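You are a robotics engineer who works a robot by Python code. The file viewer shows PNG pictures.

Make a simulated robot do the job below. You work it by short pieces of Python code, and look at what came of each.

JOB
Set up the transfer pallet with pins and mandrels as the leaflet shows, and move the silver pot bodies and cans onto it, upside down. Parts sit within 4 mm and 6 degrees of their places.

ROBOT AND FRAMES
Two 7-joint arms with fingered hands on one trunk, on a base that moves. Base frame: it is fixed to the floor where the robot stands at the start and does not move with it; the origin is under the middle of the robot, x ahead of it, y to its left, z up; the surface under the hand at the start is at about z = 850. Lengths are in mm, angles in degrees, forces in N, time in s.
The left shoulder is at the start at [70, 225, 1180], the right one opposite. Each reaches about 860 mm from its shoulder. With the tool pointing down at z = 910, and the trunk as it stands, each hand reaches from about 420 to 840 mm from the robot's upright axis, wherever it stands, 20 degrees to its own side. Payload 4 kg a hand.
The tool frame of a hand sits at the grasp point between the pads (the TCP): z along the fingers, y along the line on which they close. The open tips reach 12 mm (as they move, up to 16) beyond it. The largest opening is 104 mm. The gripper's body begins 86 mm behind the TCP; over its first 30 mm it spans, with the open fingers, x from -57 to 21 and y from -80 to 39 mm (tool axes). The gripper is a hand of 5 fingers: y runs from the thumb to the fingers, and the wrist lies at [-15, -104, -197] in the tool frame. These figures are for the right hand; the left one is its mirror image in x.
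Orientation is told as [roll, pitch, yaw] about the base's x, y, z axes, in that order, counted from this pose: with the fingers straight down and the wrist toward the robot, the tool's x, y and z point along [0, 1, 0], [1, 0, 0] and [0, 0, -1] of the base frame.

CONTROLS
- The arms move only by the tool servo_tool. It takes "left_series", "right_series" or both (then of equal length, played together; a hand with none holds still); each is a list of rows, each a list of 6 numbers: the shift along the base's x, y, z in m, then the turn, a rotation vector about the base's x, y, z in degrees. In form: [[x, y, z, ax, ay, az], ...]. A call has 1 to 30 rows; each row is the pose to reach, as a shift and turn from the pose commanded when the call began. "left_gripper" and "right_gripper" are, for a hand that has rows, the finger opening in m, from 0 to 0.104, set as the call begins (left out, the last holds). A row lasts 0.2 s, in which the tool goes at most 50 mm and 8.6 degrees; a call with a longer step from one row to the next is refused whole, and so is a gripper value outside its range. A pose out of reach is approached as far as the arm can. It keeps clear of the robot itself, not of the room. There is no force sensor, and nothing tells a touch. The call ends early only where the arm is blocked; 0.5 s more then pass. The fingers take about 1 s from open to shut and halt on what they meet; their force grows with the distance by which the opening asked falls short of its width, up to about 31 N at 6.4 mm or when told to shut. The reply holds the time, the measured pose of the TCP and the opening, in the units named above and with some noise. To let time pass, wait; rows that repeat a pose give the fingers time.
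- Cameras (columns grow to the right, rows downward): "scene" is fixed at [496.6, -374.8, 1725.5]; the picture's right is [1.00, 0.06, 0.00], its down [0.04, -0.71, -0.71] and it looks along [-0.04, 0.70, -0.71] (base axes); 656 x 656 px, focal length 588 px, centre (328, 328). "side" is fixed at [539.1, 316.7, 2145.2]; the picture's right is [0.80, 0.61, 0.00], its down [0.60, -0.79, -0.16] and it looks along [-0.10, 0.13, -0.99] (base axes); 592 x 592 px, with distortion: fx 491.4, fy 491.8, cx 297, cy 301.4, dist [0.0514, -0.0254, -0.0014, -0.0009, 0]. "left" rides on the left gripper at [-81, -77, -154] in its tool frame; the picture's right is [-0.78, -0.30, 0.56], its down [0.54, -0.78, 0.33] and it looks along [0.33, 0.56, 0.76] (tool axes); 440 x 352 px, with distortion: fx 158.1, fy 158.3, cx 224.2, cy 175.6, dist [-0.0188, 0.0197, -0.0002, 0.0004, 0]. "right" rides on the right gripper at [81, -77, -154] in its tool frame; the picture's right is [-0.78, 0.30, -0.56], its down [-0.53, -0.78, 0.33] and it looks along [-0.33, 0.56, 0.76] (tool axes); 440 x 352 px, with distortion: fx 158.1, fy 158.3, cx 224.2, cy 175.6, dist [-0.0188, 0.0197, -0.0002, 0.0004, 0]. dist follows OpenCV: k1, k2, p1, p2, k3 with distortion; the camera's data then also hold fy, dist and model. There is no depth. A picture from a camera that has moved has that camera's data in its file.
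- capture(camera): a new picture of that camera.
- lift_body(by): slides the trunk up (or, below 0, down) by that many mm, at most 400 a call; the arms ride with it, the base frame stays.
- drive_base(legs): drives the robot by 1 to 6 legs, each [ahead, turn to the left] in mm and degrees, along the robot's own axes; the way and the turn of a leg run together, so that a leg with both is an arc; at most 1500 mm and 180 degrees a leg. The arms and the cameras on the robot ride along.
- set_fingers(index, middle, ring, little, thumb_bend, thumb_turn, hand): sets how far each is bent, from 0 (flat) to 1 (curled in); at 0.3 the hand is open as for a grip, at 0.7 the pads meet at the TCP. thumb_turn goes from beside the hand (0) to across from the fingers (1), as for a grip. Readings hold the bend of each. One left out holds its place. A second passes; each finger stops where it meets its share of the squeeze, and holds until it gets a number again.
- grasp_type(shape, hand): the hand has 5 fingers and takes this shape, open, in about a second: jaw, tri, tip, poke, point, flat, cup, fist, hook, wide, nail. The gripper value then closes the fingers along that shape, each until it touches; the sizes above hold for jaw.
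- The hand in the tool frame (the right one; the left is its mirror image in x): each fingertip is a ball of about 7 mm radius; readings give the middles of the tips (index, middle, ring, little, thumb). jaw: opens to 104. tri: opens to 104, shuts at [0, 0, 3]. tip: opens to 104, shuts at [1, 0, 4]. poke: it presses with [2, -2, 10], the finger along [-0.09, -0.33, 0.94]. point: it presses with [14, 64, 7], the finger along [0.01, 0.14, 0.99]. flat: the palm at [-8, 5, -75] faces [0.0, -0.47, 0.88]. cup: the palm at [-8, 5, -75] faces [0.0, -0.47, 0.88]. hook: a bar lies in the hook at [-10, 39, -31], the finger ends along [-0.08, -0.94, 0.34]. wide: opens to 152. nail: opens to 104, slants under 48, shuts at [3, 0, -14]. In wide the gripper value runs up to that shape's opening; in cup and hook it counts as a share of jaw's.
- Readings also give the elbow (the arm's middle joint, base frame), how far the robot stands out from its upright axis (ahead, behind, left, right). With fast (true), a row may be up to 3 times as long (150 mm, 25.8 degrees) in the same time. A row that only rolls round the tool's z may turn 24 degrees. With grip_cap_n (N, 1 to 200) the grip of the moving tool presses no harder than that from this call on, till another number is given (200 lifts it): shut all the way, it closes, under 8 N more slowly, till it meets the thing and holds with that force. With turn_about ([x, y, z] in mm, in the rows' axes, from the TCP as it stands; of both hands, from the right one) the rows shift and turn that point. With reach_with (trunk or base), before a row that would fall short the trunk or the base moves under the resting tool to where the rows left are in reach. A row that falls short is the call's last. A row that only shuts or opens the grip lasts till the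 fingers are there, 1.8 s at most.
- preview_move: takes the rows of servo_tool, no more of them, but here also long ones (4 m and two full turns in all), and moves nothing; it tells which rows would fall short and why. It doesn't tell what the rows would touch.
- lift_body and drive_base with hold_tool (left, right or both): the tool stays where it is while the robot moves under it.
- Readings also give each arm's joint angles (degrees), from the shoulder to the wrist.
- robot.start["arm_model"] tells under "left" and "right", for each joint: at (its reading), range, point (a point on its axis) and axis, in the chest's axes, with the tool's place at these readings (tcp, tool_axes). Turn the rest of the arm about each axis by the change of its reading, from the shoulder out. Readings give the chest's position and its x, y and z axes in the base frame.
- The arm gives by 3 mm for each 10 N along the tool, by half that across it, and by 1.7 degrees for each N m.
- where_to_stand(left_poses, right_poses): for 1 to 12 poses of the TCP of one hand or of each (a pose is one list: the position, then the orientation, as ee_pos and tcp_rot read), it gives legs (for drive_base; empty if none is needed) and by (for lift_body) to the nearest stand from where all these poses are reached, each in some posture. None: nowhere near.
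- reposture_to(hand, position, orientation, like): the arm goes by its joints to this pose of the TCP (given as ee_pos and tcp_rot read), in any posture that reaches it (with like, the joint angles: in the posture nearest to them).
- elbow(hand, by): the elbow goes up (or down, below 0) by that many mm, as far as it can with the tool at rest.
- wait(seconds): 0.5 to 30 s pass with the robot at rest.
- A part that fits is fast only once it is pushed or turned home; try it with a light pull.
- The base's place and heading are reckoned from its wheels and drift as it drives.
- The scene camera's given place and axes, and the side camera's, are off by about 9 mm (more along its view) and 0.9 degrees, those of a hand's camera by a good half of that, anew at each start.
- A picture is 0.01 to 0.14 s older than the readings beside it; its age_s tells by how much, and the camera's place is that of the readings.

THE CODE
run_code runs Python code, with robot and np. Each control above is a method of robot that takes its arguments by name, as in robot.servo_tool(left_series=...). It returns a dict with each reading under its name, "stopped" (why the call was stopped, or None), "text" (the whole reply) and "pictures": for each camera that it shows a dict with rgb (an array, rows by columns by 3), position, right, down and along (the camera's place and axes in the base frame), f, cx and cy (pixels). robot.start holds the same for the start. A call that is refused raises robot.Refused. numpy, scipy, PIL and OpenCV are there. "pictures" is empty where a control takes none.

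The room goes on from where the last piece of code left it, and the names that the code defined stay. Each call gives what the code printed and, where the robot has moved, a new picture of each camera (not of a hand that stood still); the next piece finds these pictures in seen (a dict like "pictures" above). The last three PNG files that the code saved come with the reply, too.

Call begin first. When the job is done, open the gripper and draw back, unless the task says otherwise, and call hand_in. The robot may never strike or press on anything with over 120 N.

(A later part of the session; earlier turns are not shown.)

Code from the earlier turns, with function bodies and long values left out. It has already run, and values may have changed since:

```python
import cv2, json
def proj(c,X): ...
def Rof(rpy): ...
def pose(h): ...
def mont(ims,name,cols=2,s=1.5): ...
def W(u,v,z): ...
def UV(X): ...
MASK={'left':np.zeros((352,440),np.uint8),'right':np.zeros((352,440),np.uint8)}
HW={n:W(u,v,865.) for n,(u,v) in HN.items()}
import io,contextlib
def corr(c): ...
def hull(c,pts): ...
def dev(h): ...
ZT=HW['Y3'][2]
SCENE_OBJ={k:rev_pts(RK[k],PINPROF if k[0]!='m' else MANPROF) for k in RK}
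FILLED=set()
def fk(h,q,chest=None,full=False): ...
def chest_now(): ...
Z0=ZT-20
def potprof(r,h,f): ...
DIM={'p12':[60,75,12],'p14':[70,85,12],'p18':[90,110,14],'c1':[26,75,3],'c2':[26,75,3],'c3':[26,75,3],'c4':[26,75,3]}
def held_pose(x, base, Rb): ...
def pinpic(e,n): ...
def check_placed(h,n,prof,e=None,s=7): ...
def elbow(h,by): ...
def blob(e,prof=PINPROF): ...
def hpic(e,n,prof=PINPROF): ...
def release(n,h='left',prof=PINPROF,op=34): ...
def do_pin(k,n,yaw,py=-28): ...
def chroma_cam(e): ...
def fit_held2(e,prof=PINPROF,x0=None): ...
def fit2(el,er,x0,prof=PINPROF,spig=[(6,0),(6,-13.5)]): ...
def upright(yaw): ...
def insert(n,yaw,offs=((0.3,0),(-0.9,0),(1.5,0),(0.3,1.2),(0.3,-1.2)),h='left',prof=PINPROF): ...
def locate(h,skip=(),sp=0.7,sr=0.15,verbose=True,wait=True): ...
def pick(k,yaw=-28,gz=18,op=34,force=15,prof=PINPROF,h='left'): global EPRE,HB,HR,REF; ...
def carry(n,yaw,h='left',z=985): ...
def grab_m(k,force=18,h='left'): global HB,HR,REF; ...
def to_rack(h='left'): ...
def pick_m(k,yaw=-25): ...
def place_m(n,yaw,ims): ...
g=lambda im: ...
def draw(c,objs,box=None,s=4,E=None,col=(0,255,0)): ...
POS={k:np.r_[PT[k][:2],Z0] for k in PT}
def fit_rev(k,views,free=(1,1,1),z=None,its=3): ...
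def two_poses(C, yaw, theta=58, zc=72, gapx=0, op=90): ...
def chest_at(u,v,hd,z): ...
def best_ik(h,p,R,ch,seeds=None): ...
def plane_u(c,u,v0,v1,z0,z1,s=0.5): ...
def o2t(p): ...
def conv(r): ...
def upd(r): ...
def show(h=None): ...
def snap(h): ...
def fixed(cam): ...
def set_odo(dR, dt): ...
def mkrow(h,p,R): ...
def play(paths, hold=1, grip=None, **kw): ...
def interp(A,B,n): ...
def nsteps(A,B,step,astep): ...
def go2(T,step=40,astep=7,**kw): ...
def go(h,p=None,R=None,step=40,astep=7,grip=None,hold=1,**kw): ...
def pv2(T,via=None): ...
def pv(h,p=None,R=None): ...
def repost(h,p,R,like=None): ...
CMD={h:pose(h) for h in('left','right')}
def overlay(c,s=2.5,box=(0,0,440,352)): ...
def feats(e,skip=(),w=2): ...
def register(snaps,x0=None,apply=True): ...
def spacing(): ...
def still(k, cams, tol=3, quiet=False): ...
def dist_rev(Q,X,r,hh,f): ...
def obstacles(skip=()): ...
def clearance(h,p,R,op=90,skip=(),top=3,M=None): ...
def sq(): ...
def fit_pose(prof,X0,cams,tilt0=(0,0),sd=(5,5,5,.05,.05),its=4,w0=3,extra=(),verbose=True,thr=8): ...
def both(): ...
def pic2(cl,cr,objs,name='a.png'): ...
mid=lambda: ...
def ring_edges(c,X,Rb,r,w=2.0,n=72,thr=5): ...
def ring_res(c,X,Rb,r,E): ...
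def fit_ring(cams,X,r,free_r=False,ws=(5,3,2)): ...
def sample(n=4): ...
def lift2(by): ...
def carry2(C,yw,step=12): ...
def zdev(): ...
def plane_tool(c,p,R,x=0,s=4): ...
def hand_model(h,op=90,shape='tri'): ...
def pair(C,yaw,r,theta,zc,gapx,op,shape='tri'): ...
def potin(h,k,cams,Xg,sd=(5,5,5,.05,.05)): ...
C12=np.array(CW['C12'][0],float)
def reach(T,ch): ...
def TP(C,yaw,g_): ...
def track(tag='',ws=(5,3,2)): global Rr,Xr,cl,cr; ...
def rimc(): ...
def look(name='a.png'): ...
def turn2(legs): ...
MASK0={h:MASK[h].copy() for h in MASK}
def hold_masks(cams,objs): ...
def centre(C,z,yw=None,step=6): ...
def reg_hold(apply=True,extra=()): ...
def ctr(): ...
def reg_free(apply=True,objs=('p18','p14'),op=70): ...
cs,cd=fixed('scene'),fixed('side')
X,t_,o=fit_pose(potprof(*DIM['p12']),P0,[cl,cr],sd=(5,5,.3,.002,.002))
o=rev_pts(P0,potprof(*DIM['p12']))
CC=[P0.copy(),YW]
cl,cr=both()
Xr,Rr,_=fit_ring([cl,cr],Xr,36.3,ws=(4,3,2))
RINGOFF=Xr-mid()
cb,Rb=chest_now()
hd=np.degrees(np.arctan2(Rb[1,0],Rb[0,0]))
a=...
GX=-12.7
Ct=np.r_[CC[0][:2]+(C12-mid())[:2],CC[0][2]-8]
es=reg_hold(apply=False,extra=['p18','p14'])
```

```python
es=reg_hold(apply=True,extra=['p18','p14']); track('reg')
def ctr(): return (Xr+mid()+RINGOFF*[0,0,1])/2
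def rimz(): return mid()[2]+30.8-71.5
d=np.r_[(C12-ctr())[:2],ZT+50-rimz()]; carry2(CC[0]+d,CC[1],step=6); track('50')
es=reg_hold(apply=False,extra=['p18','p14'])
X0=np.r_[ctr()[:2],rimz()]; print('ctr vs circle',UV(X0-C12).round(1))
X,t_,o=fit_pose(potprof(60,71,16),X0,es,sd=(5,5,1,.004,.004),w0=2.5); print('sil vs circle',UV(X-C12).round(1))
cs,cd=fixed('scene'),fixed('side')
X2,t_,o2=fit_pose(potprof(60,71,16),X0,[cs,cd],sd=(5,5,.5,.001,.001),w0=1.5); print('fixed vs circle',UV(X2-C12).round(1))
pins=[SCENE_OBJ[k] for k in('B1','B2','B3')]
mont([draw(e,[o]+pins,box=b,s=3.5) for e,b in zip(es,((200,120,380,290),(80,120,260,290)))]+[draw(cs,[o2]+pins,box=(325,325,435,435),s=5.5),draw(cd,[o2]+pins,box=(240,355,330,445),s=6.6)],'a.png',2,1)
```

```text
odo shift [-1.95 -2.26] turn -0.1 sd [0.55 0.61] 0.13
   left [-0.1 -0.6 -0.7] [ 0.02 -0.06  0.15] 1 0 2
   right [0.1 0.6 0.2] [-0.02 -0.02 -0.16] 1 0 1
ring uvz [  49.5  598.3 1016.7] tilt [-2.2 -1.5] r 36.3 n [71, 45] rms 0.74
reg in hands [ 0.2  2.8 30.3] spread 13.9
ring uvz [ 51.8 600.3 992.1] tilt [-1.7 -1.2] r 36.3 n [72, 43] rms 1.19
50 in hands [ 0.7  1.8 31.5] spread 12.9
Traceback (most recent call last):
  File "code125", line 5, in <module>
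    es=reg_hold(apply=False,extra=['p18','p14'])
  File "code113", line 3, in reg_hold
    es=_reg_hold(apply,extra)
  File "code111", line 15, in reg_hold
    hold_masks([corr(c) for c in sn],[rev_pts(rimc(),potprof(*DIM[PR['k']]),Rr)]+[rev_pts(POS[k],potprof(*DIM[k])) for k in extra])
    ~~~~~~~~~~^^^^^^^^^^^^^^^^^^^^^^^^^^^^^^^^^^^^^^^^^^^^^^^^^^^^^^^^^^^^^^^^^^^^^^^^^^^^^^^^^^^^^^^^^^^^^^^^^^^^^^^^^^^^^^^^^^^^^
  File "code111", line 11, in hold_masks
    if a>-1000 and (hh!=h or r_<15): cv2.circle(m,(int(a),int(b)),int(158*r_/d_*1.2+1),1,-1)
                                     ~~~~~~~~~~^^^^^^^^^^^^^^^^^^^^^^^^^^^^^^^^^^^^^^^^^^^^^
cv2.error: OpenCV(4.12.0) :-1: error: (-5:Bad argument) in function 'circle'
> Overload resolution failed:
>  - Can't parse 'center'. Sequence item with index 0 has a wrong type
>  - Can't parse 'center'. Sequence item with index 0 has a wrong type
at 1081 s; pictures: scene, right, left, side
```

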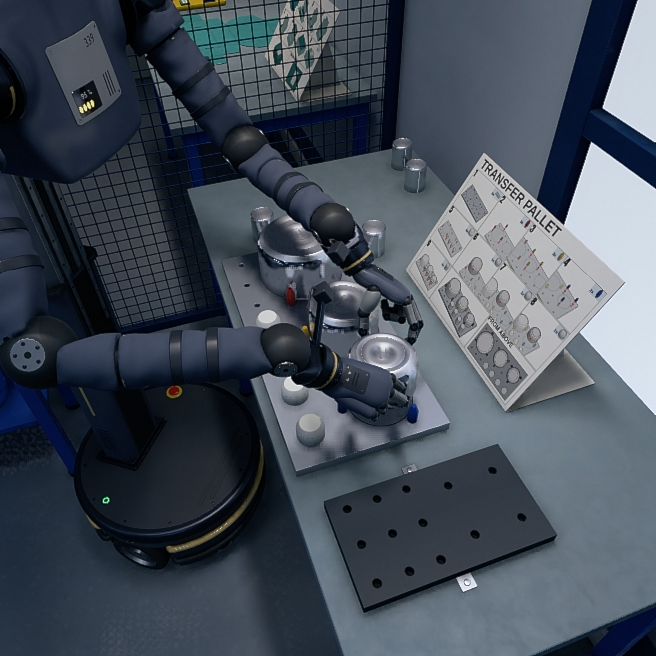

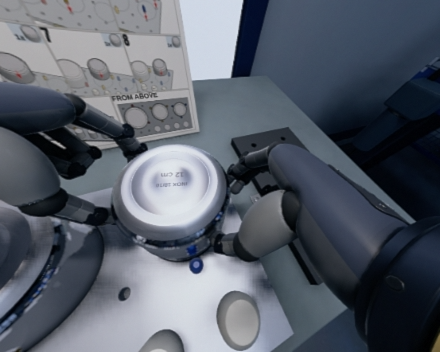

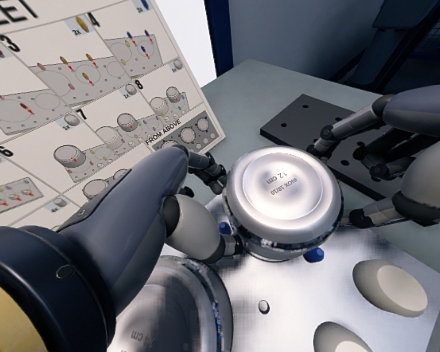

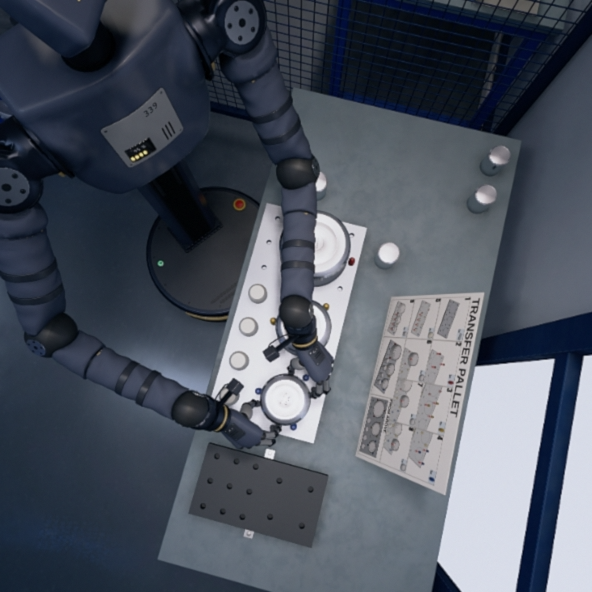

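```python
def hold_masks(cams,objs):
    for c in cams:
        h=c['cam']; m=(MASK0[h]>0).astype(np.uint8)
        for o in objs:
            if (np.abs(proj(c,o))>5000).any(): continue
            V,_=hull(c,o); cv2.fillPoly(m,[V.round().astype(np.int32)],1)
        for hh in('left','right'):
            p,R=pose(hh); M=hand_model(hh,56); Q=M[:,:3]@R.T+p; uv=proj(c,Q); dist=np.linalg.norm(Q-c['position'],axis=1)
            for (a,b),r_,d_ in zip(uv,M[:,3],dist):
                if abs(a)<1000 and abs(b)<1000 and (hh!=h or r_<15): cv2.circle(m,(int(a),int(b)),int(158*r_/d_*1.2+1),1,-1)
        MASK[h]=cv2.dilate(m,np.ones((7,7),np.uint8))
for h in MASK0: MASK[h]=MASK0[h].copy()
es=reg_hold(apply=False,extra=['p18','p14'])
X0=np.r_[ctr()[:2],rimz()]; print('ctr vs circle',UV(X0-C12).round(1))
X,t_,o=fit_pose(potprof(60,71,16),X0,es,sd=(5,5,1,.004,.004),w0=2.5); print('sil vs circle',UV(X-C12).round(1))
cs,cd=fixed('scene'),fixed('side')
X2,t_,o2=fit_pose(potprof(60,71,16),X0,[cs,cd],sd=(5,5,.5,.001,.001),w0=1.5); print('fixed vs circle',UV(X2-C12).round(1))
pins=[SCENE_OBJ[k] for k in('B1','B2','B3')]
mont([draw(e,[o]+pins,box=b,s=3.5) for e,b in zip(es,((200,120,380,290),(80,120,260,290)))]+[draw(cs,[o2]+pins,box=(325,325,435,435),s=5.5),draw(cd,[o2]+pins,box=(240,355,330,445),s=6.6)],'a.png',2,1)
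```

```text
odo shift [ 0.36 -0.37] turn 0.07 sd [0.57 0.61] 0.17
   left [ 0.  -0.3 -0.5] [ 0.06 -0.11  0.02] 1 0 2
   right [-0.   0.3  0.1] [ 0.03  0.01 -0.02] 1 0 0
ctr vs circle [ 0.7  0.6 49.1]
fit uvz [ 51.9 598.9 918. ] vs guess [ 0.4 -0.5 -1.9] tilt [0.8 1.6] sd [0.1 0.2 0.1] inl [0.67, 0.74]
sil vs circle [ 1.1  0.1 47.2]
fit uvz [ 51.2 599.9 915.7] vs guess [-0.3  0.5 -4.2] tilt [-0. -0.] sd [0.1 0.2 0.3] inl [0.63, 0.95]
fixed vs circle [ 0.4  1.1 44.9]
at 1082 s; pictures: scene, side, a.png
```

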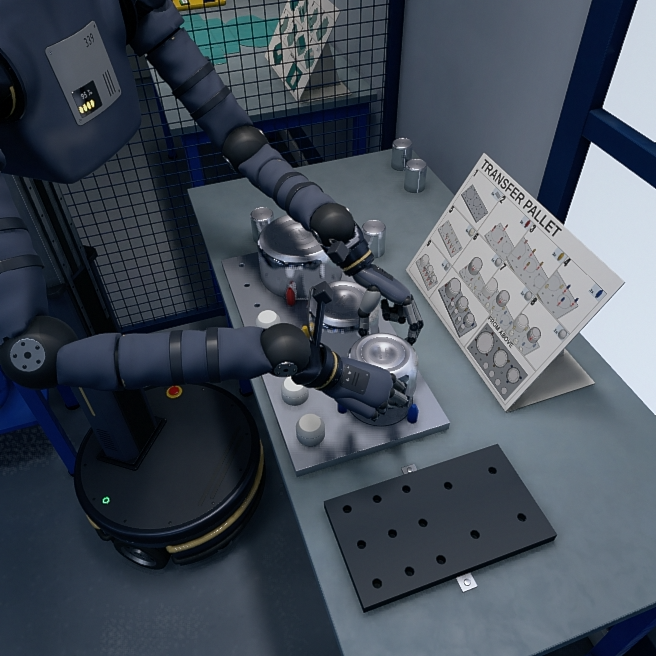

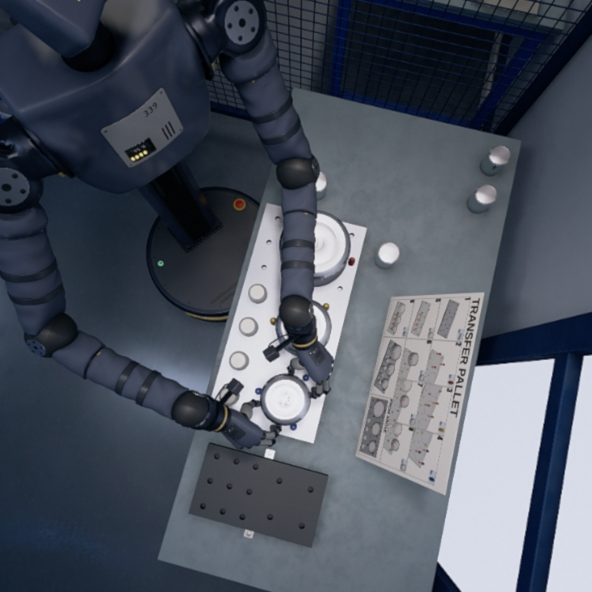

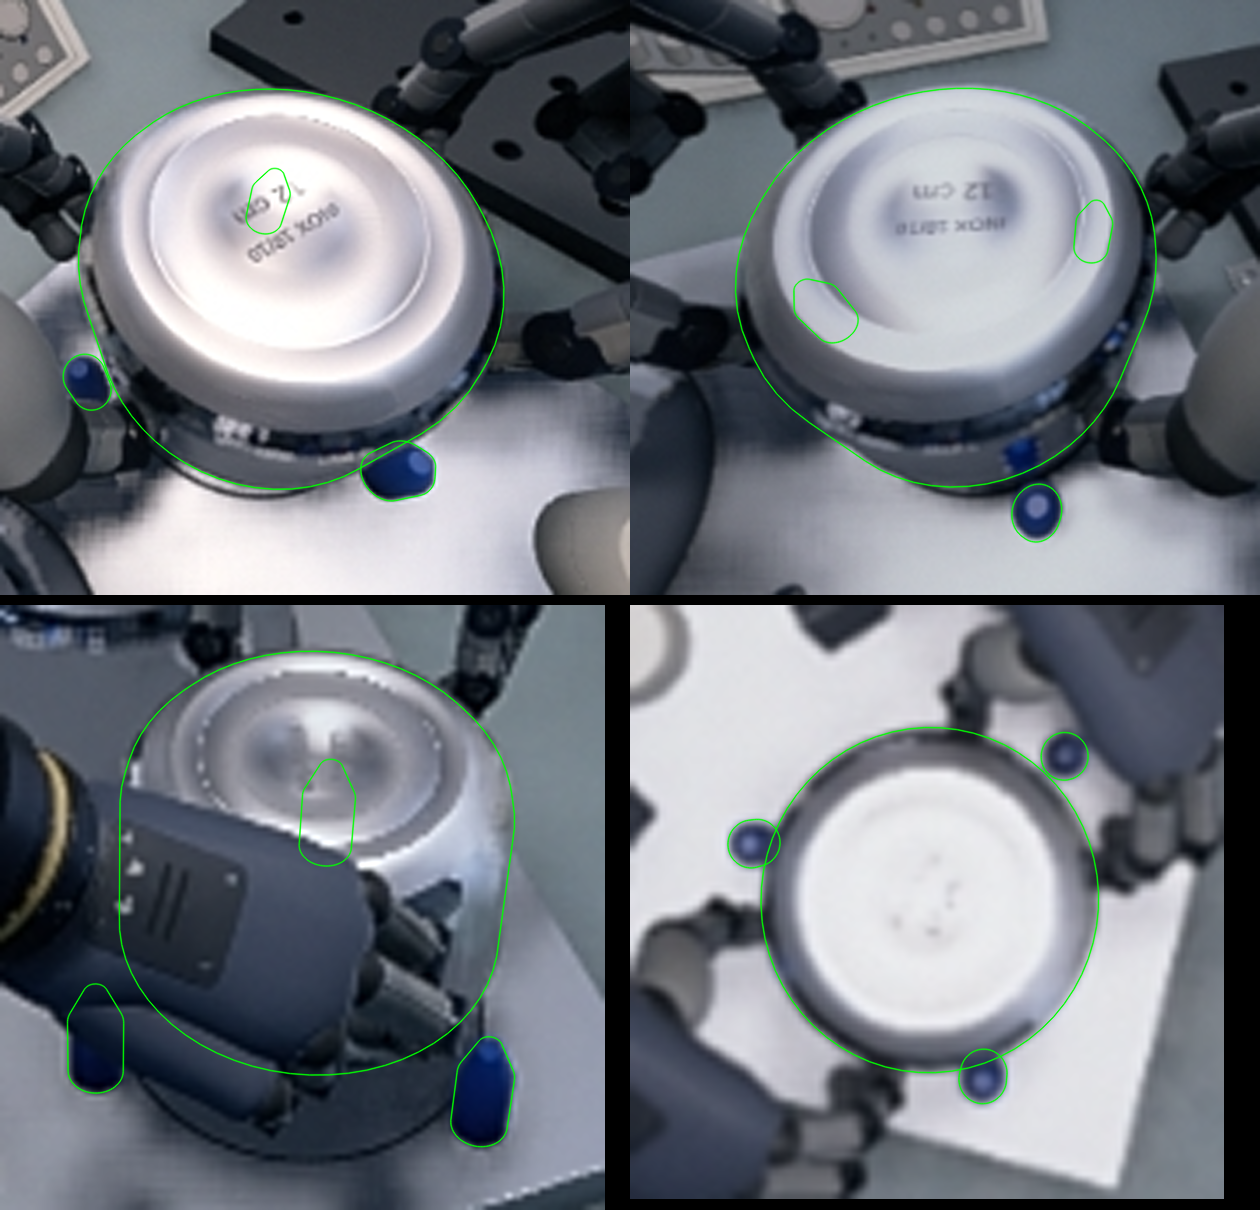

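```python
for zt in (41,32,23,14,7,2,-2):
    d=np.r_[(C12-ctr())[:2]*0.7,ZT+zt-rimz()]; carry2(CC[0]+d,CC[1],step=3.5); track(str(zt)); print('   off',UV(ctr()-C12).round(1),'zdev',round(zdev(),1),dev('left')[:3],dev('right')[:3])
    if zdev()>2 or (Xr-mid())[2]>34.5: break
print([clearance(h,*pose(h),52,skip=('p12',),top=2) for h in CMD])
look()
```

```text
ring uvz [ 51.1 599.  984. ] tilt [-1.7 -0.8] r 36.3 n [71, 45] rms 1.31
41 in hands [ 0.8  2.  31.4] spread 13.7
   off [-1.000e-01 -8.000e-01  1.131e+02] zdev -2.0 [ 6.7  6.  -2.2] [ 3.1 -7.2 -1.9]
ring uvz [ 50.5 598.9 974.3] tilt [-1.8 -1.3] r 36.3 n [64, 46] rms 0.73
32 in hands [ 0.4  2.  30.7] spread 13.6
   off [ -0.5  -0.9 103.8] zdev -1.9 [ 5.8  5.6 -0.7] [ 2.9 -7.7 -3.1]
ring uvz [ 50.7 600.6 964. ] tilt [-2.  -1.8] r 36.3 n [71, 43] rms 0.82
23 in hands [ 0.1  3.2 29.4] spread 14.5
   off [-0.2  0.2 94.1] zdev -1.8 [ 5.3  6.1 -2.8] [ 3.2 -8.2 -0.8]
ring uvz [ 51.1 599.8 957.5] tilt [-1.8 -0.4] r 36.3 n [72, 42] rms 0.91
14 in hands [ 0.1  2.9 31.4] spread 13.4
   off [ 0.2 -0.4 86.6] zdev -1.2 [ 5.4  5.6 -1.3] [ 2.3 -7.4 -1.1]
ring uvz [ 51.9 600.2 949.5] tilt [-3.  -1.4] r 36.3 n [69, 47] rms 0.84
7 in hands [ 0.4  2.7 30.9] spread 14.6
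   off [ 0.8  0.  78.9] zdev -1.0 [ 6.   6.8 -0.9] [ 1.8 -7.3 -1.2]
ring uvz [ 52.2 600.3 944.2] tilt [-0.8 -0.7] r 36.3 n [69, 45] rms 0.65
2 in hands [ 0.4  2.4 30.9] spread 14.4
   off [ 1.2  0.3 73.6] zdev -1.2 [ 5.6  7.8 -1. ] [ 2.3 -6.2 -1.4]
ring uvz [ 50.8 598.9 943.9] tilt [-0.5 -0.4] r 36.3 n [70, 50] rms 0.7
-2 in hands [-0.1  1.8 31.7] spread 14.5
   off [ 0.  -0.8 72.9] zdev 1.5 [4.9 7.6 2.3] [ 2.  -6.6  0.8]
[[('p14', 18), ('B1', 18)], [('B3', 12), ('B2', 20)]]
at 1091 s; pictures: scene, right, left, side, a.png
```

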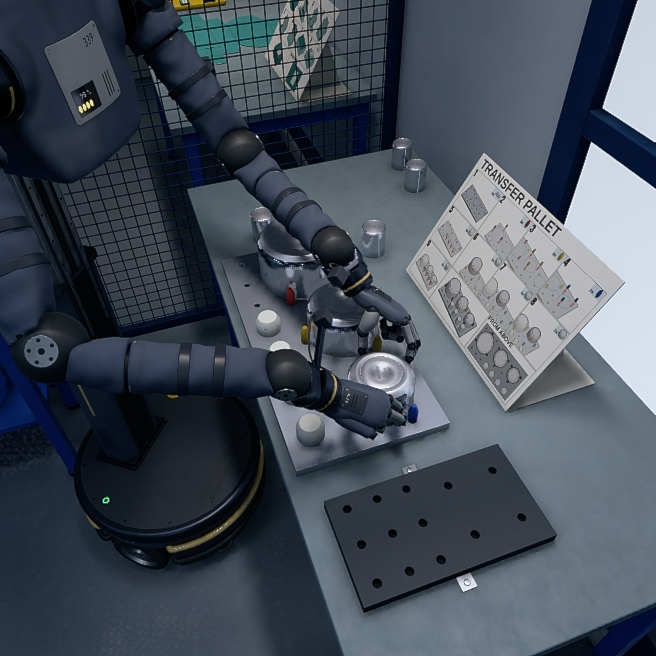

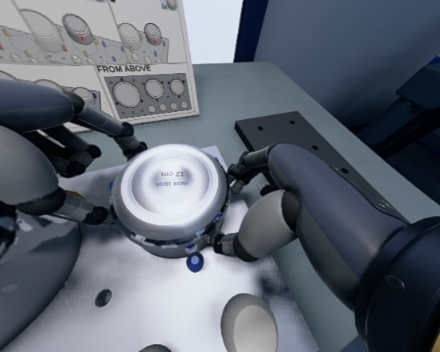

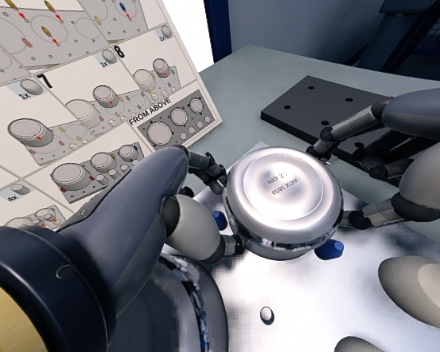

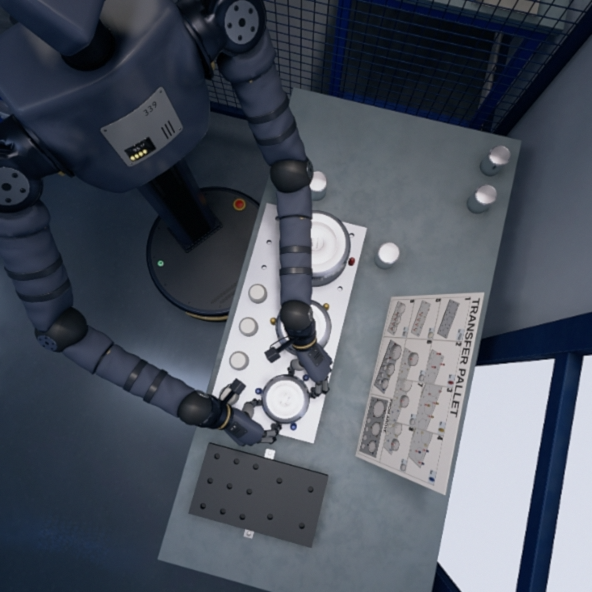

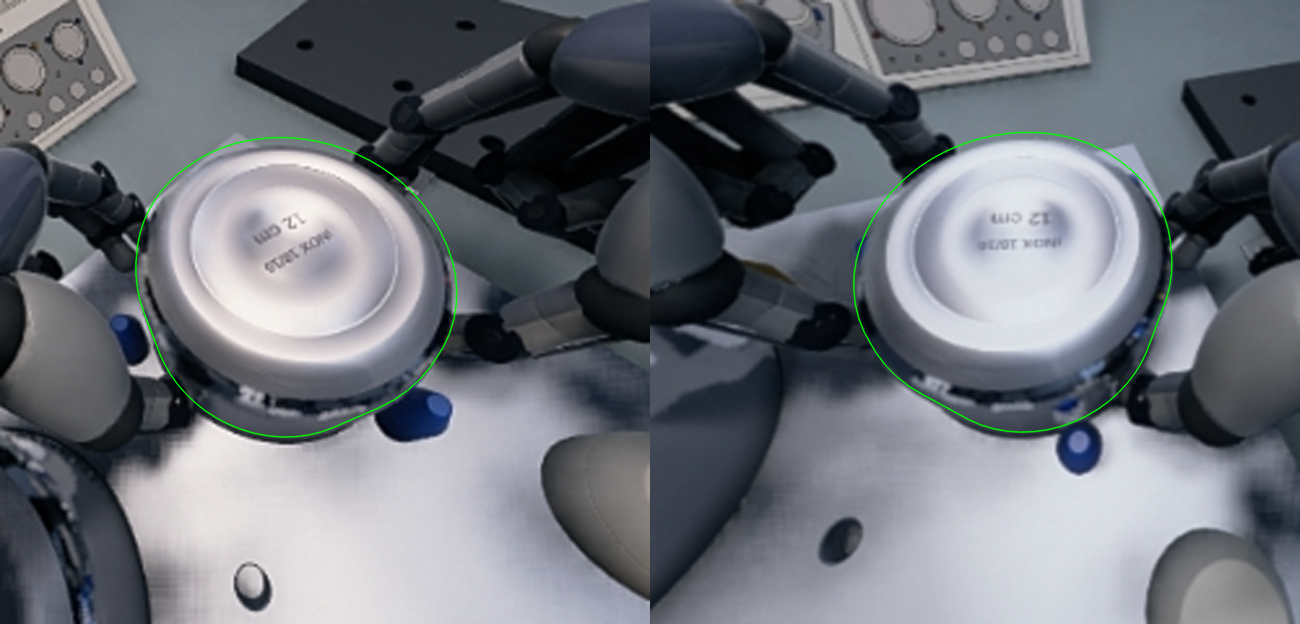

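```python
with contextlib.redirect_stdout(io.StringIO()) as f:
    for gx in (-8,-4,0,4.5): go2(TP(CC[0],CC[1],gx),step=2.5,hold=2)
sq(); print([clearance(h,*pose(h),60,skip=('p12',),top=2) for h in CMD])
for dz in (15,35,60,115):
    go2(TP(CC[0]+[0,0,dz],CC[1],4.5 if dz<40 else 12),step=8 if dz<40 else 15); print(dz,dev('left'),dev('right'))
POS['p12']=np.r_[C12[:2],ZT]; FILLED.add('C12')
es=reg_free(apply=False,objs=('p18','p14','p12'))
Xr,Rr,_=fit_ring(es,C12+[0,0,71.5],36.3,ws=(2.5,2,1.5)); print('ring vs circle',UV(Xr-C12).round(1))
X,t_,o=fit_pose(potprof(60,70,16),POS['p12'],es,sd=(5,5,.3,.001,.001),w0=2)
cs,cd=fixed('scene'),fixed('side')
X2,t_,o2=fit_pose(potprof(60,70,16),POS['p12'],[cs,cd],sd=(5,5,.3,.001,.001),w0=1.5)
mont([overlay(e,s=2) for e in es],'a.png',2,1)
```

```text
spread 0.0 [ 3.4 -0.2  1.8  0.  -0.  -0. ] [ 3.2 -0.1 -0.4  0.1 -0.   0. ]
    left [-9.0, 37.4, 4.4] [9.2, 36.5, 3.8] [-0.2, -36.3, 2.9]
    right [8.6, 37.0, 4.6] [-9.8, 37.2, 3.6] [0.5, -37.6, 3.0]
[[('p14', 13), ('B1', 20)], [('B3', 15), ('B2', 24)]]
15 [ 2.1 -0.4  2.7  0.  -0.  -0. ] [ 3.2 -0.4  0.   0.1 -0.   0. ]
35 [ 2.8  1.   0.6  0.  -0.  -0. ] [ 4.1  1.2  1.6  0.1 -0.   0. ]
dev right [ 5.4  3.1 -0.1  0.1 -0.   0. ]
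dev left [ 6.3 -0.8  3.   0.  -0.  -0. ]
60 [ 6.3 -0.8  3.   0.  -0.  -0. ] [ 5.4  3.1 -0.1  0.1 -0.   0. ]
115 [ 4.2 -0.5  2.7 -0.  -0.1 -0. ] [ 2.1 -0.3  0.4  0.1 -0.   0. ]
odo shift [ 0.92 -0.09] turn 0.03 sd [0.62 0.6 ] 0.14
   left [-0.6 -0.  -0.2] [0.05 0.03 0.11] 1 0 2
   right [0.6 0.  0. ] [-0.03 -0.03 -0.27] 1 0 2
ring uvz [ 50.9 597.6 942.9] tilt [ 1.6 -1.4] r 36.3 n [64, 30] rms 0.78
ring vs circle [ 0.1 -1.1 72.2]
fit uvz [ 51.4 597.3 870.5] vs guess [ 0.6 -1.5 -0.3] tilt [0.  0.1] sd [0.1 0.1 0.2] inl [0.93, 0.89]
fit uvz [ 51.5 597.6 869.3] vs guess [ 0.7 -1.2 -1.5] tilt [ 0. -0.] sd [0.1 0.2 0.3] inl [0.8, 0.97]
at 1100 s; pictures: scene, right, left, side, a.png
```

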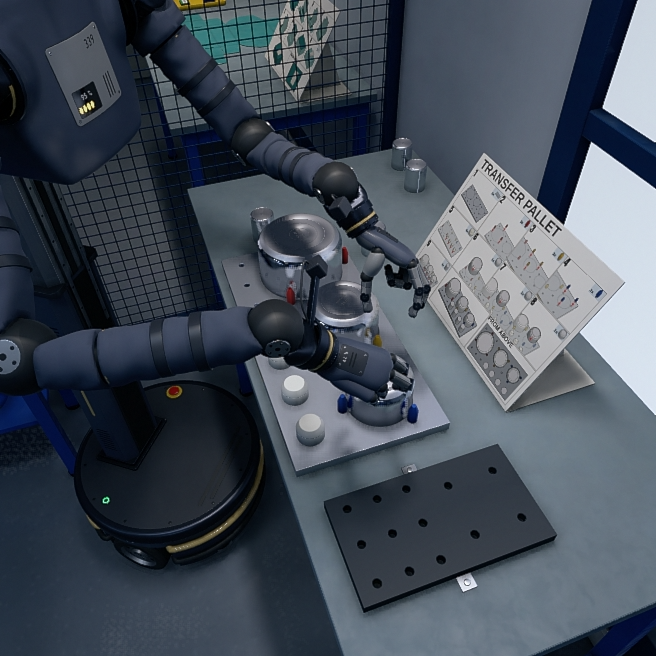

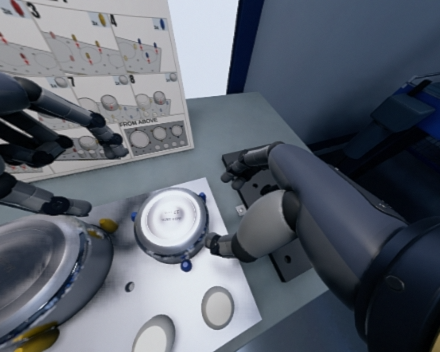

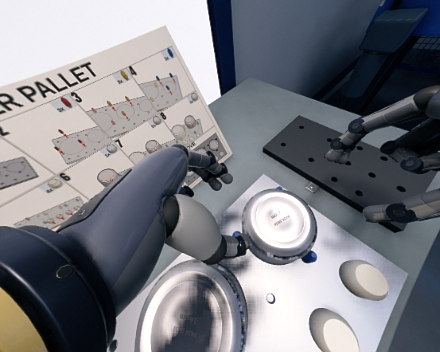

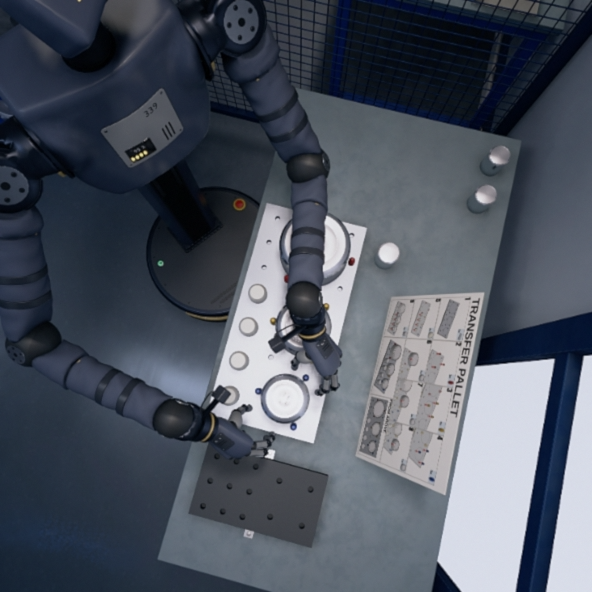

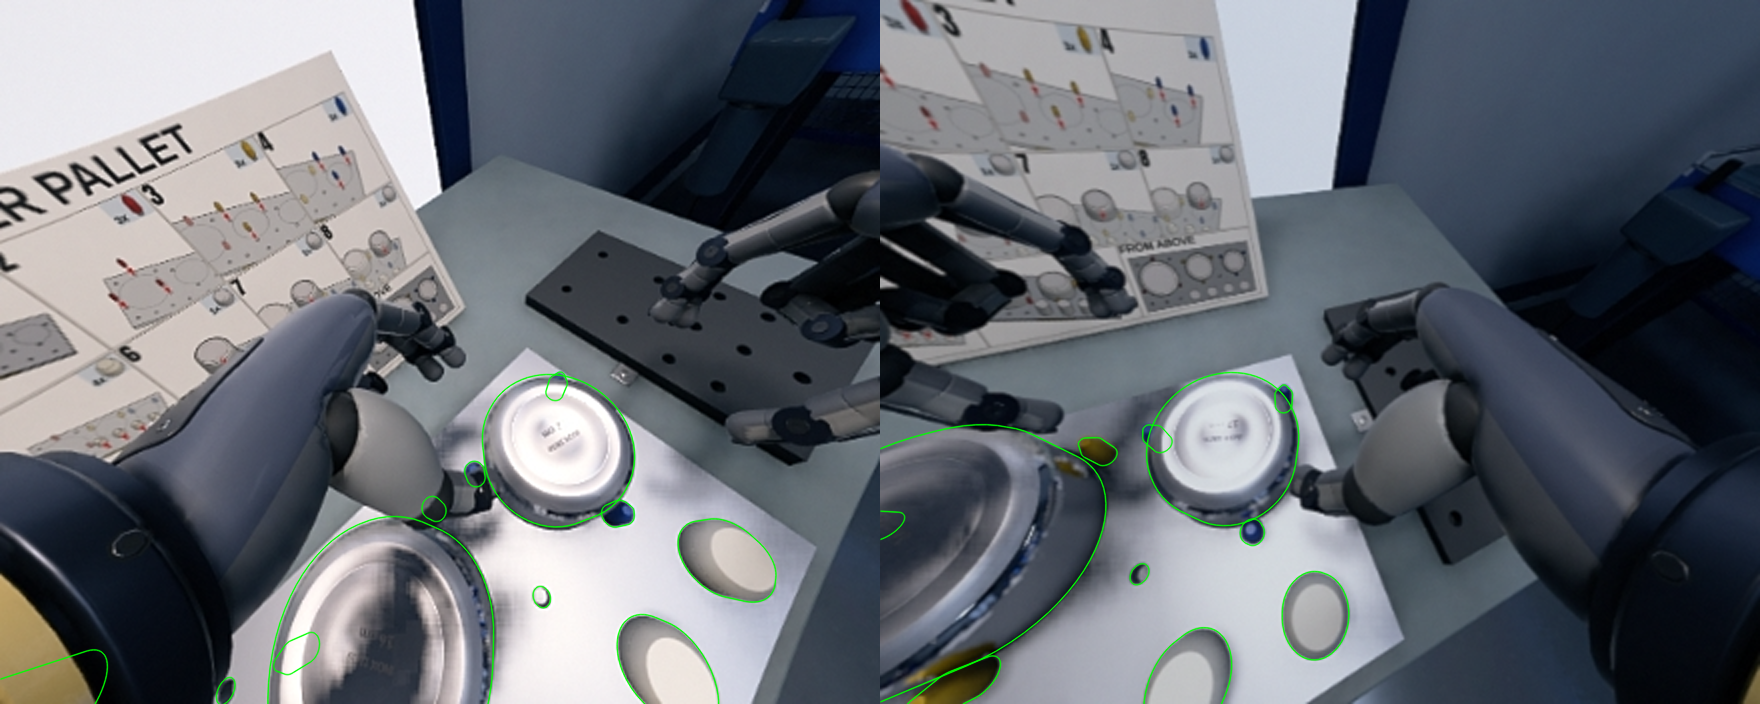

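```python
POS['p12']=W(51.4,597.5,ZT); DIM['p12']=[60,71,16]
es=reg_free(apply=True,objs=('p18','p14','p12'))
CMD={h:pose(h) for h in CMD}
cp=UV(chest_now()[0]); print(cp)
def r1(h,p,R,ch):
    b=best_ik(h,p,R,ch,[[30,30,-20,90,30,-60,50]]) or best_ik(h,p,R,ch,[[60,10,-50,30,20,-60,50]])
    if not b: return None
    m,q=b[0]; pts=fk(h,q,ch,True)[2]; return round(m),q.round().astype(int).tolist(),round(np.linalg.norm(pts[5]-pts[1])),UV(pts[3]).round().astype(int).tolist()
for k in('c4','c3'):
    for hd in (55,65,75):
        for z in (1230,1290):
            ch=chest_at(cp[0],cp[1],hd,z); print(k,hd,z,r1('right',POS[k]+[0,0,58],[0,0,52],ch))
for k,hds,yw in(('c1',(45,60,70),60),('c2',(30,45,60),30)):
    for hd in hds:
        ch=chest_at(cp[0],cp[1],hd,1340); print(k,hd,r1('right',POS[k]+[0,0,58],[0,0,yw],ch))
for m in('M1','M2','M3','M4'):
    for hd in (-25,-10,5):
        ch=chest_at(cp[0],cp[1],hd,1380); print(m,hd,r1('right',HW[m]+[0,0,58],[0,0,0],ch),r1('right',HW[m]+[0,0,150],[0,0,0],ch))
    for yw in (-25,-10,5,22): print('  clear',m,yw,clearance('right',HW[m]+[0,0,58],Rof([0,0,yw]),72,skip=(),top=2))
```

```text
odo shift [1.05 0.09] turn -0.01 sd [0.62 0.62] 0.14
   left [-0.5  0.1 -0.3] [0.06 0.04 0.1 ] 1 0 1
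   right [ 0.5 -0.1 -0. ] [-0.06 -0.03 -0.23] 1 0 2
[ 513.37755781  158.49352914 1396.5       ]
c4 55 1230 None
c4 55 1290 None
c4 65 1230 None
c4 65 1290 None
c4 75 1230 (40, [58, 32, -25, 42, 28, -60, 17], 613, [531, 664, 1093])
c4 75 1290 (29, [57, 29, -27, 31, 29, -49, 15], 627, [545, 655, 1146])
c3 55 1230 (37, [63, 18, -35, 39, 33, -57, 10], 617, [440, 632, 1101])
c3 55 1290 (24, [63, 15, -39, 26, 36, -46, 7], 632, [458, 625, 1157])
c3 65 1230 (51, [51, 34, -27, 57, 33, -64, 15], 583, [421, 650, 1069])
c3 65 1290 (47, [49, 31, -28, 49, 32, -55, 14], 598, [430, 640, 1115])
c3 75 1230 (48, [37, 44, -11, 68, 33, -67, 16], 553, [418, 657, 1050])
c3 75 1290 (56, [34, 42, -12, 62, 32, -59, 15], 570, [423, 646, 1094])
c1 45 (22, [8, 25, -51, 122, -3, -79, 43], 346, [239, 408, 1038])
c1 60 (13, [-1, 38, -45, 131, -6, -79, 57], 304, [230, 474, 1071])
c1 70 (8, [-9, 48, -42, 136, -8, -79, 70], 280, [236, 532, 1111])
c2 30 (42, [30, 19, -43, 89, 10, -70, 42], 487, [226, 440, 1074])
c2 45 (42, [19, 38, -34, 102, 13, -72, 53], 435, [193, 477, 1091])
c2 60 (32, [-3, 56, -20, 112, 16, -67, 68], 392, [168, 524, 1151])
M1 -25 (32, [12, 9, -61, 109, -8, -77, 39], 406, [231, 65, 1060]) (21, [28, 11, -69, 120, 3, -94, 49], 356, [163, 116, 1094])
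M1 -10 (26, [4, 18, -52, 118, -12, -79, 46], 365, [195, 78, 1063]) (14, [4, 9, -45, 130, -12, -96, 33], 308, [234, 106, 1054])
M1 5 (18, [-3, 30, -47, 126, -14, -82, 59], 325, [133, 109, 1087]) (4, [1, 25, -42, 140, -10, -99, 50], 260, [150, 136, 1076])
  clear M1 -25 [('M1', 24), ('p14', 25)]
  clear M1 -10 [('p14', 23), ('M1', 24)]
  clear M1 5 [('p14', 23), ('M1', 24)]
  clear M1 22 [('M1', 24), ('p14', 25)]
M2 -25 (37, [16, 16, -53, 107, 3, -71, 33], 415, [186, 53, 1074]) (26, [32, 20, -61, 118, 14, -85, 43], 365, [115, 85, 1117])
M2 -10 (27, [8, 30, -46, 117, 1, -72, 44], 368, [129, 64, 1091]) (15, [20, 33, -49, 129, 11, -88, 49], 312, [84, 99, 1118])
M2 5 (18, [-2, 46, -41, 126, -1, -71, 63], 327, [57, 97, 1141]) (5, [11, 54, -44, 139, 11, -85, 67], 262, [16, 132, 1180])
  clear M2 -25 [('M2', 24), ('M3', 34)]
  clear M2 -10 [('M2', 24), ('p14', 27)]
  clear M2 5 [('p14', 19), ('M2', 24)]
  clear M2 22 [('p14', 15), ('Y3', 18)]
M3 -25 (44, [21, 21, -46, 100, 15, -65, 25], 442, [146, 48, 1093]) (33, [32, 25, -49, 111, 23, -78, 31], 396, [98, 62, 1127])
M3 -10 (32, [12, 38, -40, 112, 14, -64, 39], 393, [84, 51, 1122]) (21, [21, 44, -41, 123, 24, -77, 43], 341, [45, 66, 1155])
M3 5 (23, [-4, 58, -33, 121, 11, -58, 61], 352, [15, 79, 1195]) (11, [-2, 65, -24, 133, 23, -69, 59], 293, [-8, 82, 1231])
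  clear M3 -25 [('M3', 24), ('M4', 34)]
  clear M3 -10 [('M3', 24), ('B3', 35)]
  clear M3 5 [('M3', 24), ('p12', 36)]
  clear M3 22 [('M3', 24), ('p12', 37)]
M4 -25 (47, [27, 24, -41, 89, 27, -59, 14], 484, [116, 54, 1112]) (43, [34, 28, -41, 100, 32, -72, 19], 443, [82, 58, 1142])
M4 -10 (42, [16, 44, -36, 102, 28, -55, 29], 435, [54, 47, 1149]) (31, [23, 50, -35, 113, 35, -66, 32], 389, [24, 49, 1184])
M4 5 (33, [-7, 64, -24, 111, 24, -45, 51], 397, [-2, 68, 1229]) (22, [-15, 62, -1, 122, 36, -60, 39], 346, [5, 49, 1227])
  clear M4 -25 [('M4', 24), ('M3', 41)]
  clear M4 -10 [('M4', 24), ('p12', 39)]
  clear M4 5 [('M4', 24), ('p12', 31)]
  clear M4 22 [('B3', 23), ('M4', 24)]
at 1100 s; pictures: scene, side
```

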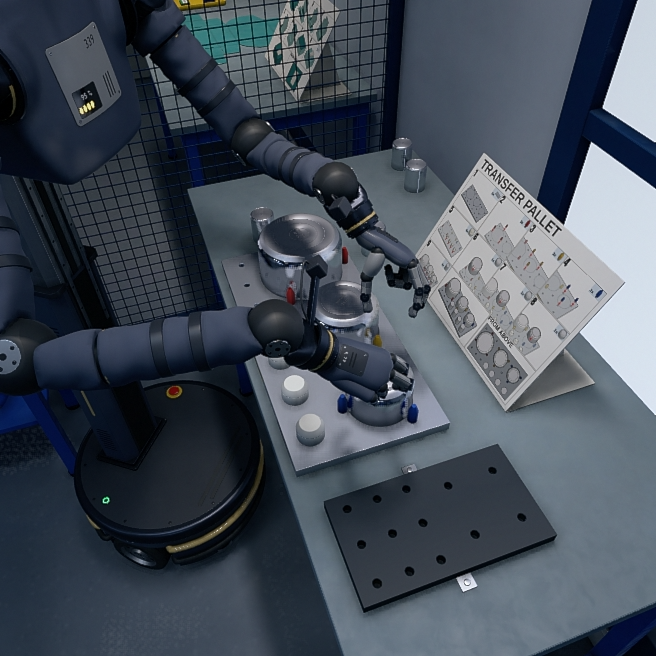

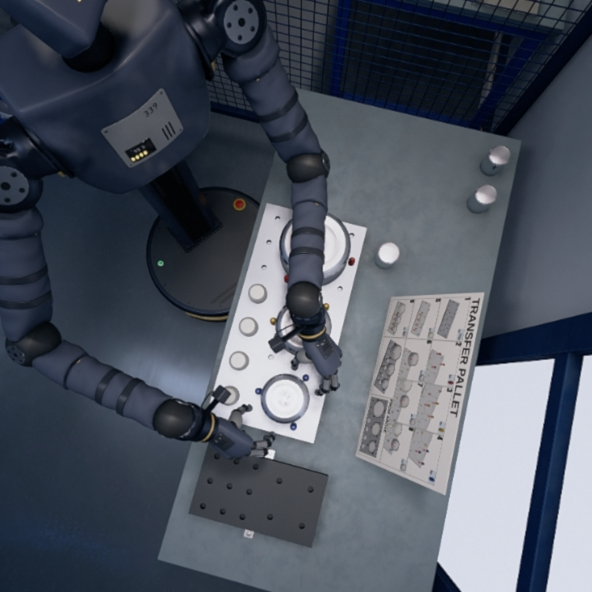

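```python
def heading():
    R=chest_now()[1]; return np.degrees(np.arctan2(R[1,0],R[0,0]))
def BR(a,l,z):
    c=chest_now()[0]; t=np.radians(heading()); return np.array([c[0]+a*np.cos(t)-l*np.sin(t),c[1]+a*np.sin(t)+l*np.cos(t),z])
def turn_to(hd):
    turn2([[0,float(hd-heading())]])
hd=heading(); print(hd)
go2({h:(CMD[h][0]+[0,0,35],CMD[h][1]) for h in CMD},step=15)
pr=BR(430,-400,1130); print(UV(pr),pv('right',pr,[10,-15,hd-25])[:100])
go('right',pr,[10,-15,hd-25],step=35)
pl=BR(500,60,1070); print(UV(pl),pv('left',pl,[0,0,hd])[:100])
go('left',pl,[0,0,hd],step=30,grip=78)
show()
for k,hd_,z,yw in(('c1',35,1390,30),('c1',25,1390,25),('c2',5,1390,5),('c3',3,1290,25),('c4',3,1290,30),('c4',-3,1280,30)):
    print(k,hd_,r1('left',POS[k]+[0,0,58],[0,0,yw],chest_at(cp[0],cp[1],hd_,z)),clearance('left',POS[k]+[0,0,58],Rof([0,0,yw]),78,skip=(k,),top=2))
for m,hd_ in(('M1',-10),('M2',-15),('M3',-22),('M4',-25)):
    ch=chest_at(cp[0],cp[1],hd_,1390)
    for yw in (-30,-15): print(m,hd_,yw,r1('left',HW[m]+[0,0,58],[0,0,yw],ch),r1('left',HW[m]+[0,0,130],[0,0,yw],ch)[:3],clearance('left',HW[m]+[0,0,58],Rof([0,0,yw]),72,skip=(),top=2))
```

```text
-14.168205701937383
[ -64.10715783  264.69725334 1130.        ] every row is in reach
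right fingertips at the last pose, as now bent (base frame): [[306.0, 26.0, 11
[ 262.3220626  595.2375319 1070.       ] every row is in reach
left fingertips at the last pose, as now bent (base frame): [[481.0, 452.0, 10
left uvz [ 263.   596.7 1070.7] [ -0.1  -0.1 -14.4] gap 78.5 q [ 35.  21. -51. 114.  11. -96.  55.] elb uvz [ 622.  562. 1143.]
right uvz [ -63.   266.1 1129.9] [ 10.1 -14.7 -39.2] gap 59.2 q [ -4. 107. -33. 136.   4. -48. 123.] elb uvz [  24.  -94. 1481.]
c1 35 (34, [5, 15, -54, 110, -16, -77, 52], 401, [825, 203, 1070]) [('p18', 73), ('R2', 74)]
c1 25 (28, [0, 23, -47, 116, -14, -75, 54], 372, [856, 224, 1080]) [('p18', 69), ('R2', 78)]
c2 5 (43, [26, 20, -41, 83, 9, -62, 41], 504, [759, 468, 1115]) [('p18', 47), ('R1', 48)]
c3 3 (50, [47, 31, -24, 52, 24, -58, 24], 592, [780, 563, 1106]) [('c4', 47), ('c2', 226)]
c4 3 (40, [48, 37, -20, 42, 31, -53, 15], 612, [813, 564, 1127]) [('c3', 77), ('c2', 321)]
c4 -3 (49, [39, 46, -15, 51, 34, -56, 18], 594, [829, 565, 1112]) [('c3', 77), ('c2', 321)]
M1 -10 -30 (32, [9, 14, -58, 112, -9, -76, 42], 393, [688, 424, 1072]) (23, [14, 13, -58, 121, -5, -89, 41], 349) [('M1', 24), ('p14', 27)]
M1 -10 -15 (31, [5, 8, -57, 110, -20, -82, 52], 402, [670, 390, 1064]) (22, [3, 2, -51, 119, -23, -93, 40], 359) [('p14', 23), ('M1', 24)]
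M2 -15 -30 (30, [20, 7, -62, 99, -6, -77, 50], 447, [595, 463, 1084]) (26, [26, 7, -62, 108, -1, -89, 49], 409) [('M2', 24), ('p14', 30)]
M2 -15 -15 (26, [19, 3, -62, 96, -15, -85, 62], 459, [578, 442, 1080]) (19, [20, 0, -57, 105, -15, -96, 55], 421) [('M2', 24), ('p14', 31)]
M3 -22 -30 (26, [31, 3, -64, 85, -2, -75, 58], 500, [501, 492, 1111]) (28, [39, 5, -67, 94, 6, -86, 61], 466) [('M3', 24), ('M4', 32)]
M3 -22 -15 (22, [31, -1, -64, 81, -8, -83, 71], 513, [483, 474, 1112]) (21, [38, 0, -66, 90, -1, -94, 71], 479) [('M3', 24), ('p12', 36)]
M4 -25 -30 (19, [47, -4, -75, 63, 11, -67, 67], 568, [404, 504, 1172]) (21, [53, -2, -75, 73, 16, -77, 67], 538) [('M4', 24), ('M3', 38)]
M4 -25 -15 (14, [50, -9, -80, 57, 11, -74, 83], 581, [383, 489, 1185]) (17, [56, -6, -78, 68, 16, -84, 82], 552) [('M4', 24), ('p12', 42)]
at 1105 s; pictures: scene, right, left, side
```

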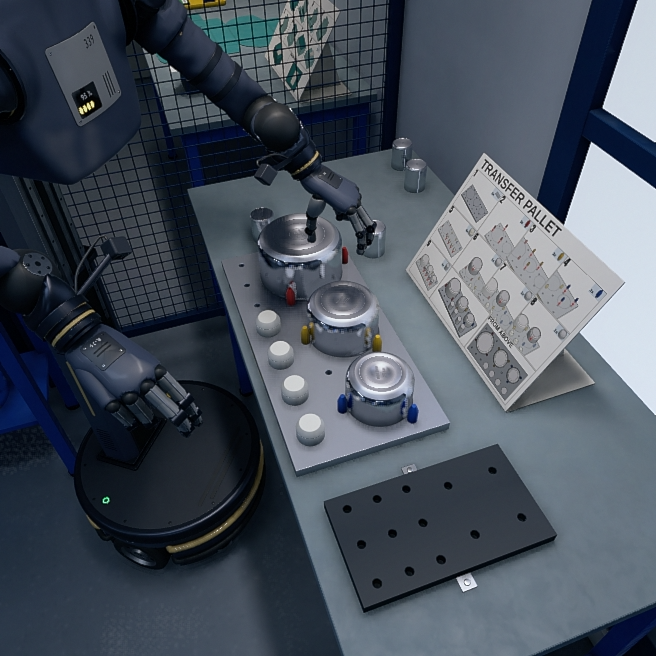

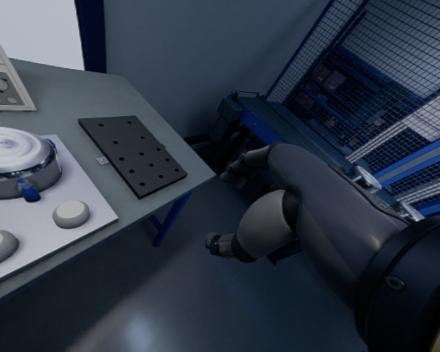

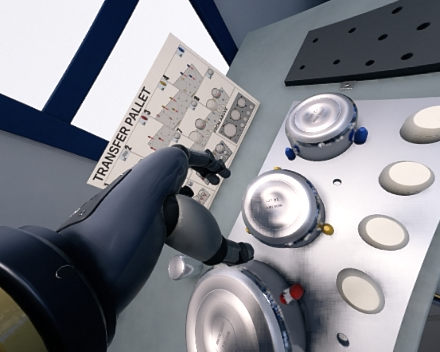

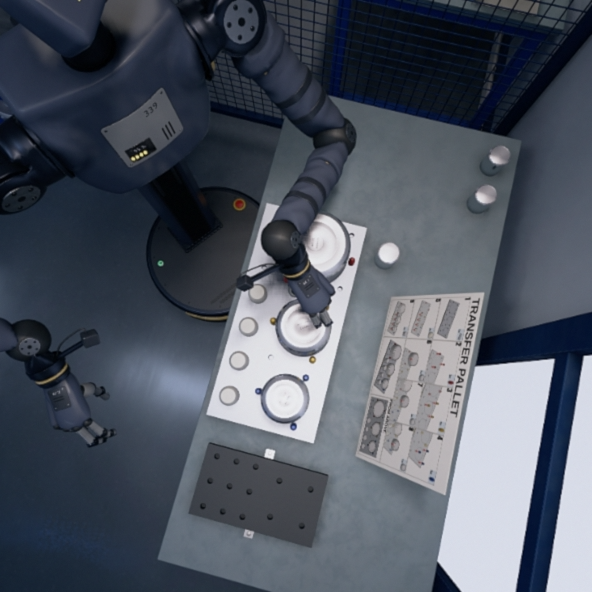

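```python
elbow('right',-280); lift2(40); show()
turn_to(30)
CANP=potprof(27.4,72,3)
def can_hover(k,yaw,z=50):
    go('left',np.r_[POS[k][:2],max(CMD['left'][0][2],Z0+72+z)],[0,0,yaw],step=30,grip=78)
    go('left',POS[k]+[0,0,72+z],step=20)
def can_look(k,name='a.png'):
    upd(robot.wait(seconds=.5)); c=corr(snap('left'))
    X,t_,o=fit_pose(CANP,POS[k],[c],sd=(6,6,.2,.001,.001),w0=3)
    p,R=pose('left'); print('can top in tool',(R.T@(X+[0,0,72]-p)).round(1),'dev',dev('left'))
    mont([g(draw(c,[o],box=(170,130,350,310),s=4.5)),overlay(c,s=2.3)],name,2,1); return np.r_[X[:2],Z0]
can_hover('c1',15); show()
X=can_look('c1')
```

```text
chest 41.3 {}
left uvz [ 262.5  595.5 1109.1] [ -0.1   0.  -14.4] gap 78.5 q [ 35.  20. -51. 114.  11. -96.  54.] elb uvz [ 622.  561. 1183.]
right uvz [ -64.   264.8 1169. ] [ 10.  -14.7 -39.2] gap 59.2 q [ 122.  105. -143.  136.   19.  -54.   84.] elb uvz [  67. -156. 1383.]
turned 43.97 chest [ 514.   158.9 1435.8] dt None None {}
left uvz [613.5 534.3 974.2] [-0.3 -0.2 14.6] gap 78.5 q [ 16.  31. -64. 118.  -2. -73.  55.] elb uvz [ 908.  271. 1160.]
right uvz [ 171.1  636.2 1169. ] [ 10.2 -14.8   4.8] gap 59.2 q [ 122.  105. -143.  136.   19.  -54.   84.] elb uvz [ -27.  242. 1381.]
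fit uvz [612.5 532.6 850.6] vs guess [-0.9 -1.3 -0.2] tilt [ 0. -0.] sd [0.1 0.2 0.2] inl [0.89]
can top in tool [-0.6 -1.6 51.9] dev [ 0.3 -0.1  1.7 -0.2 -0.3 -0.4]
at 1116 s; pictures: scene, right, left, side
```

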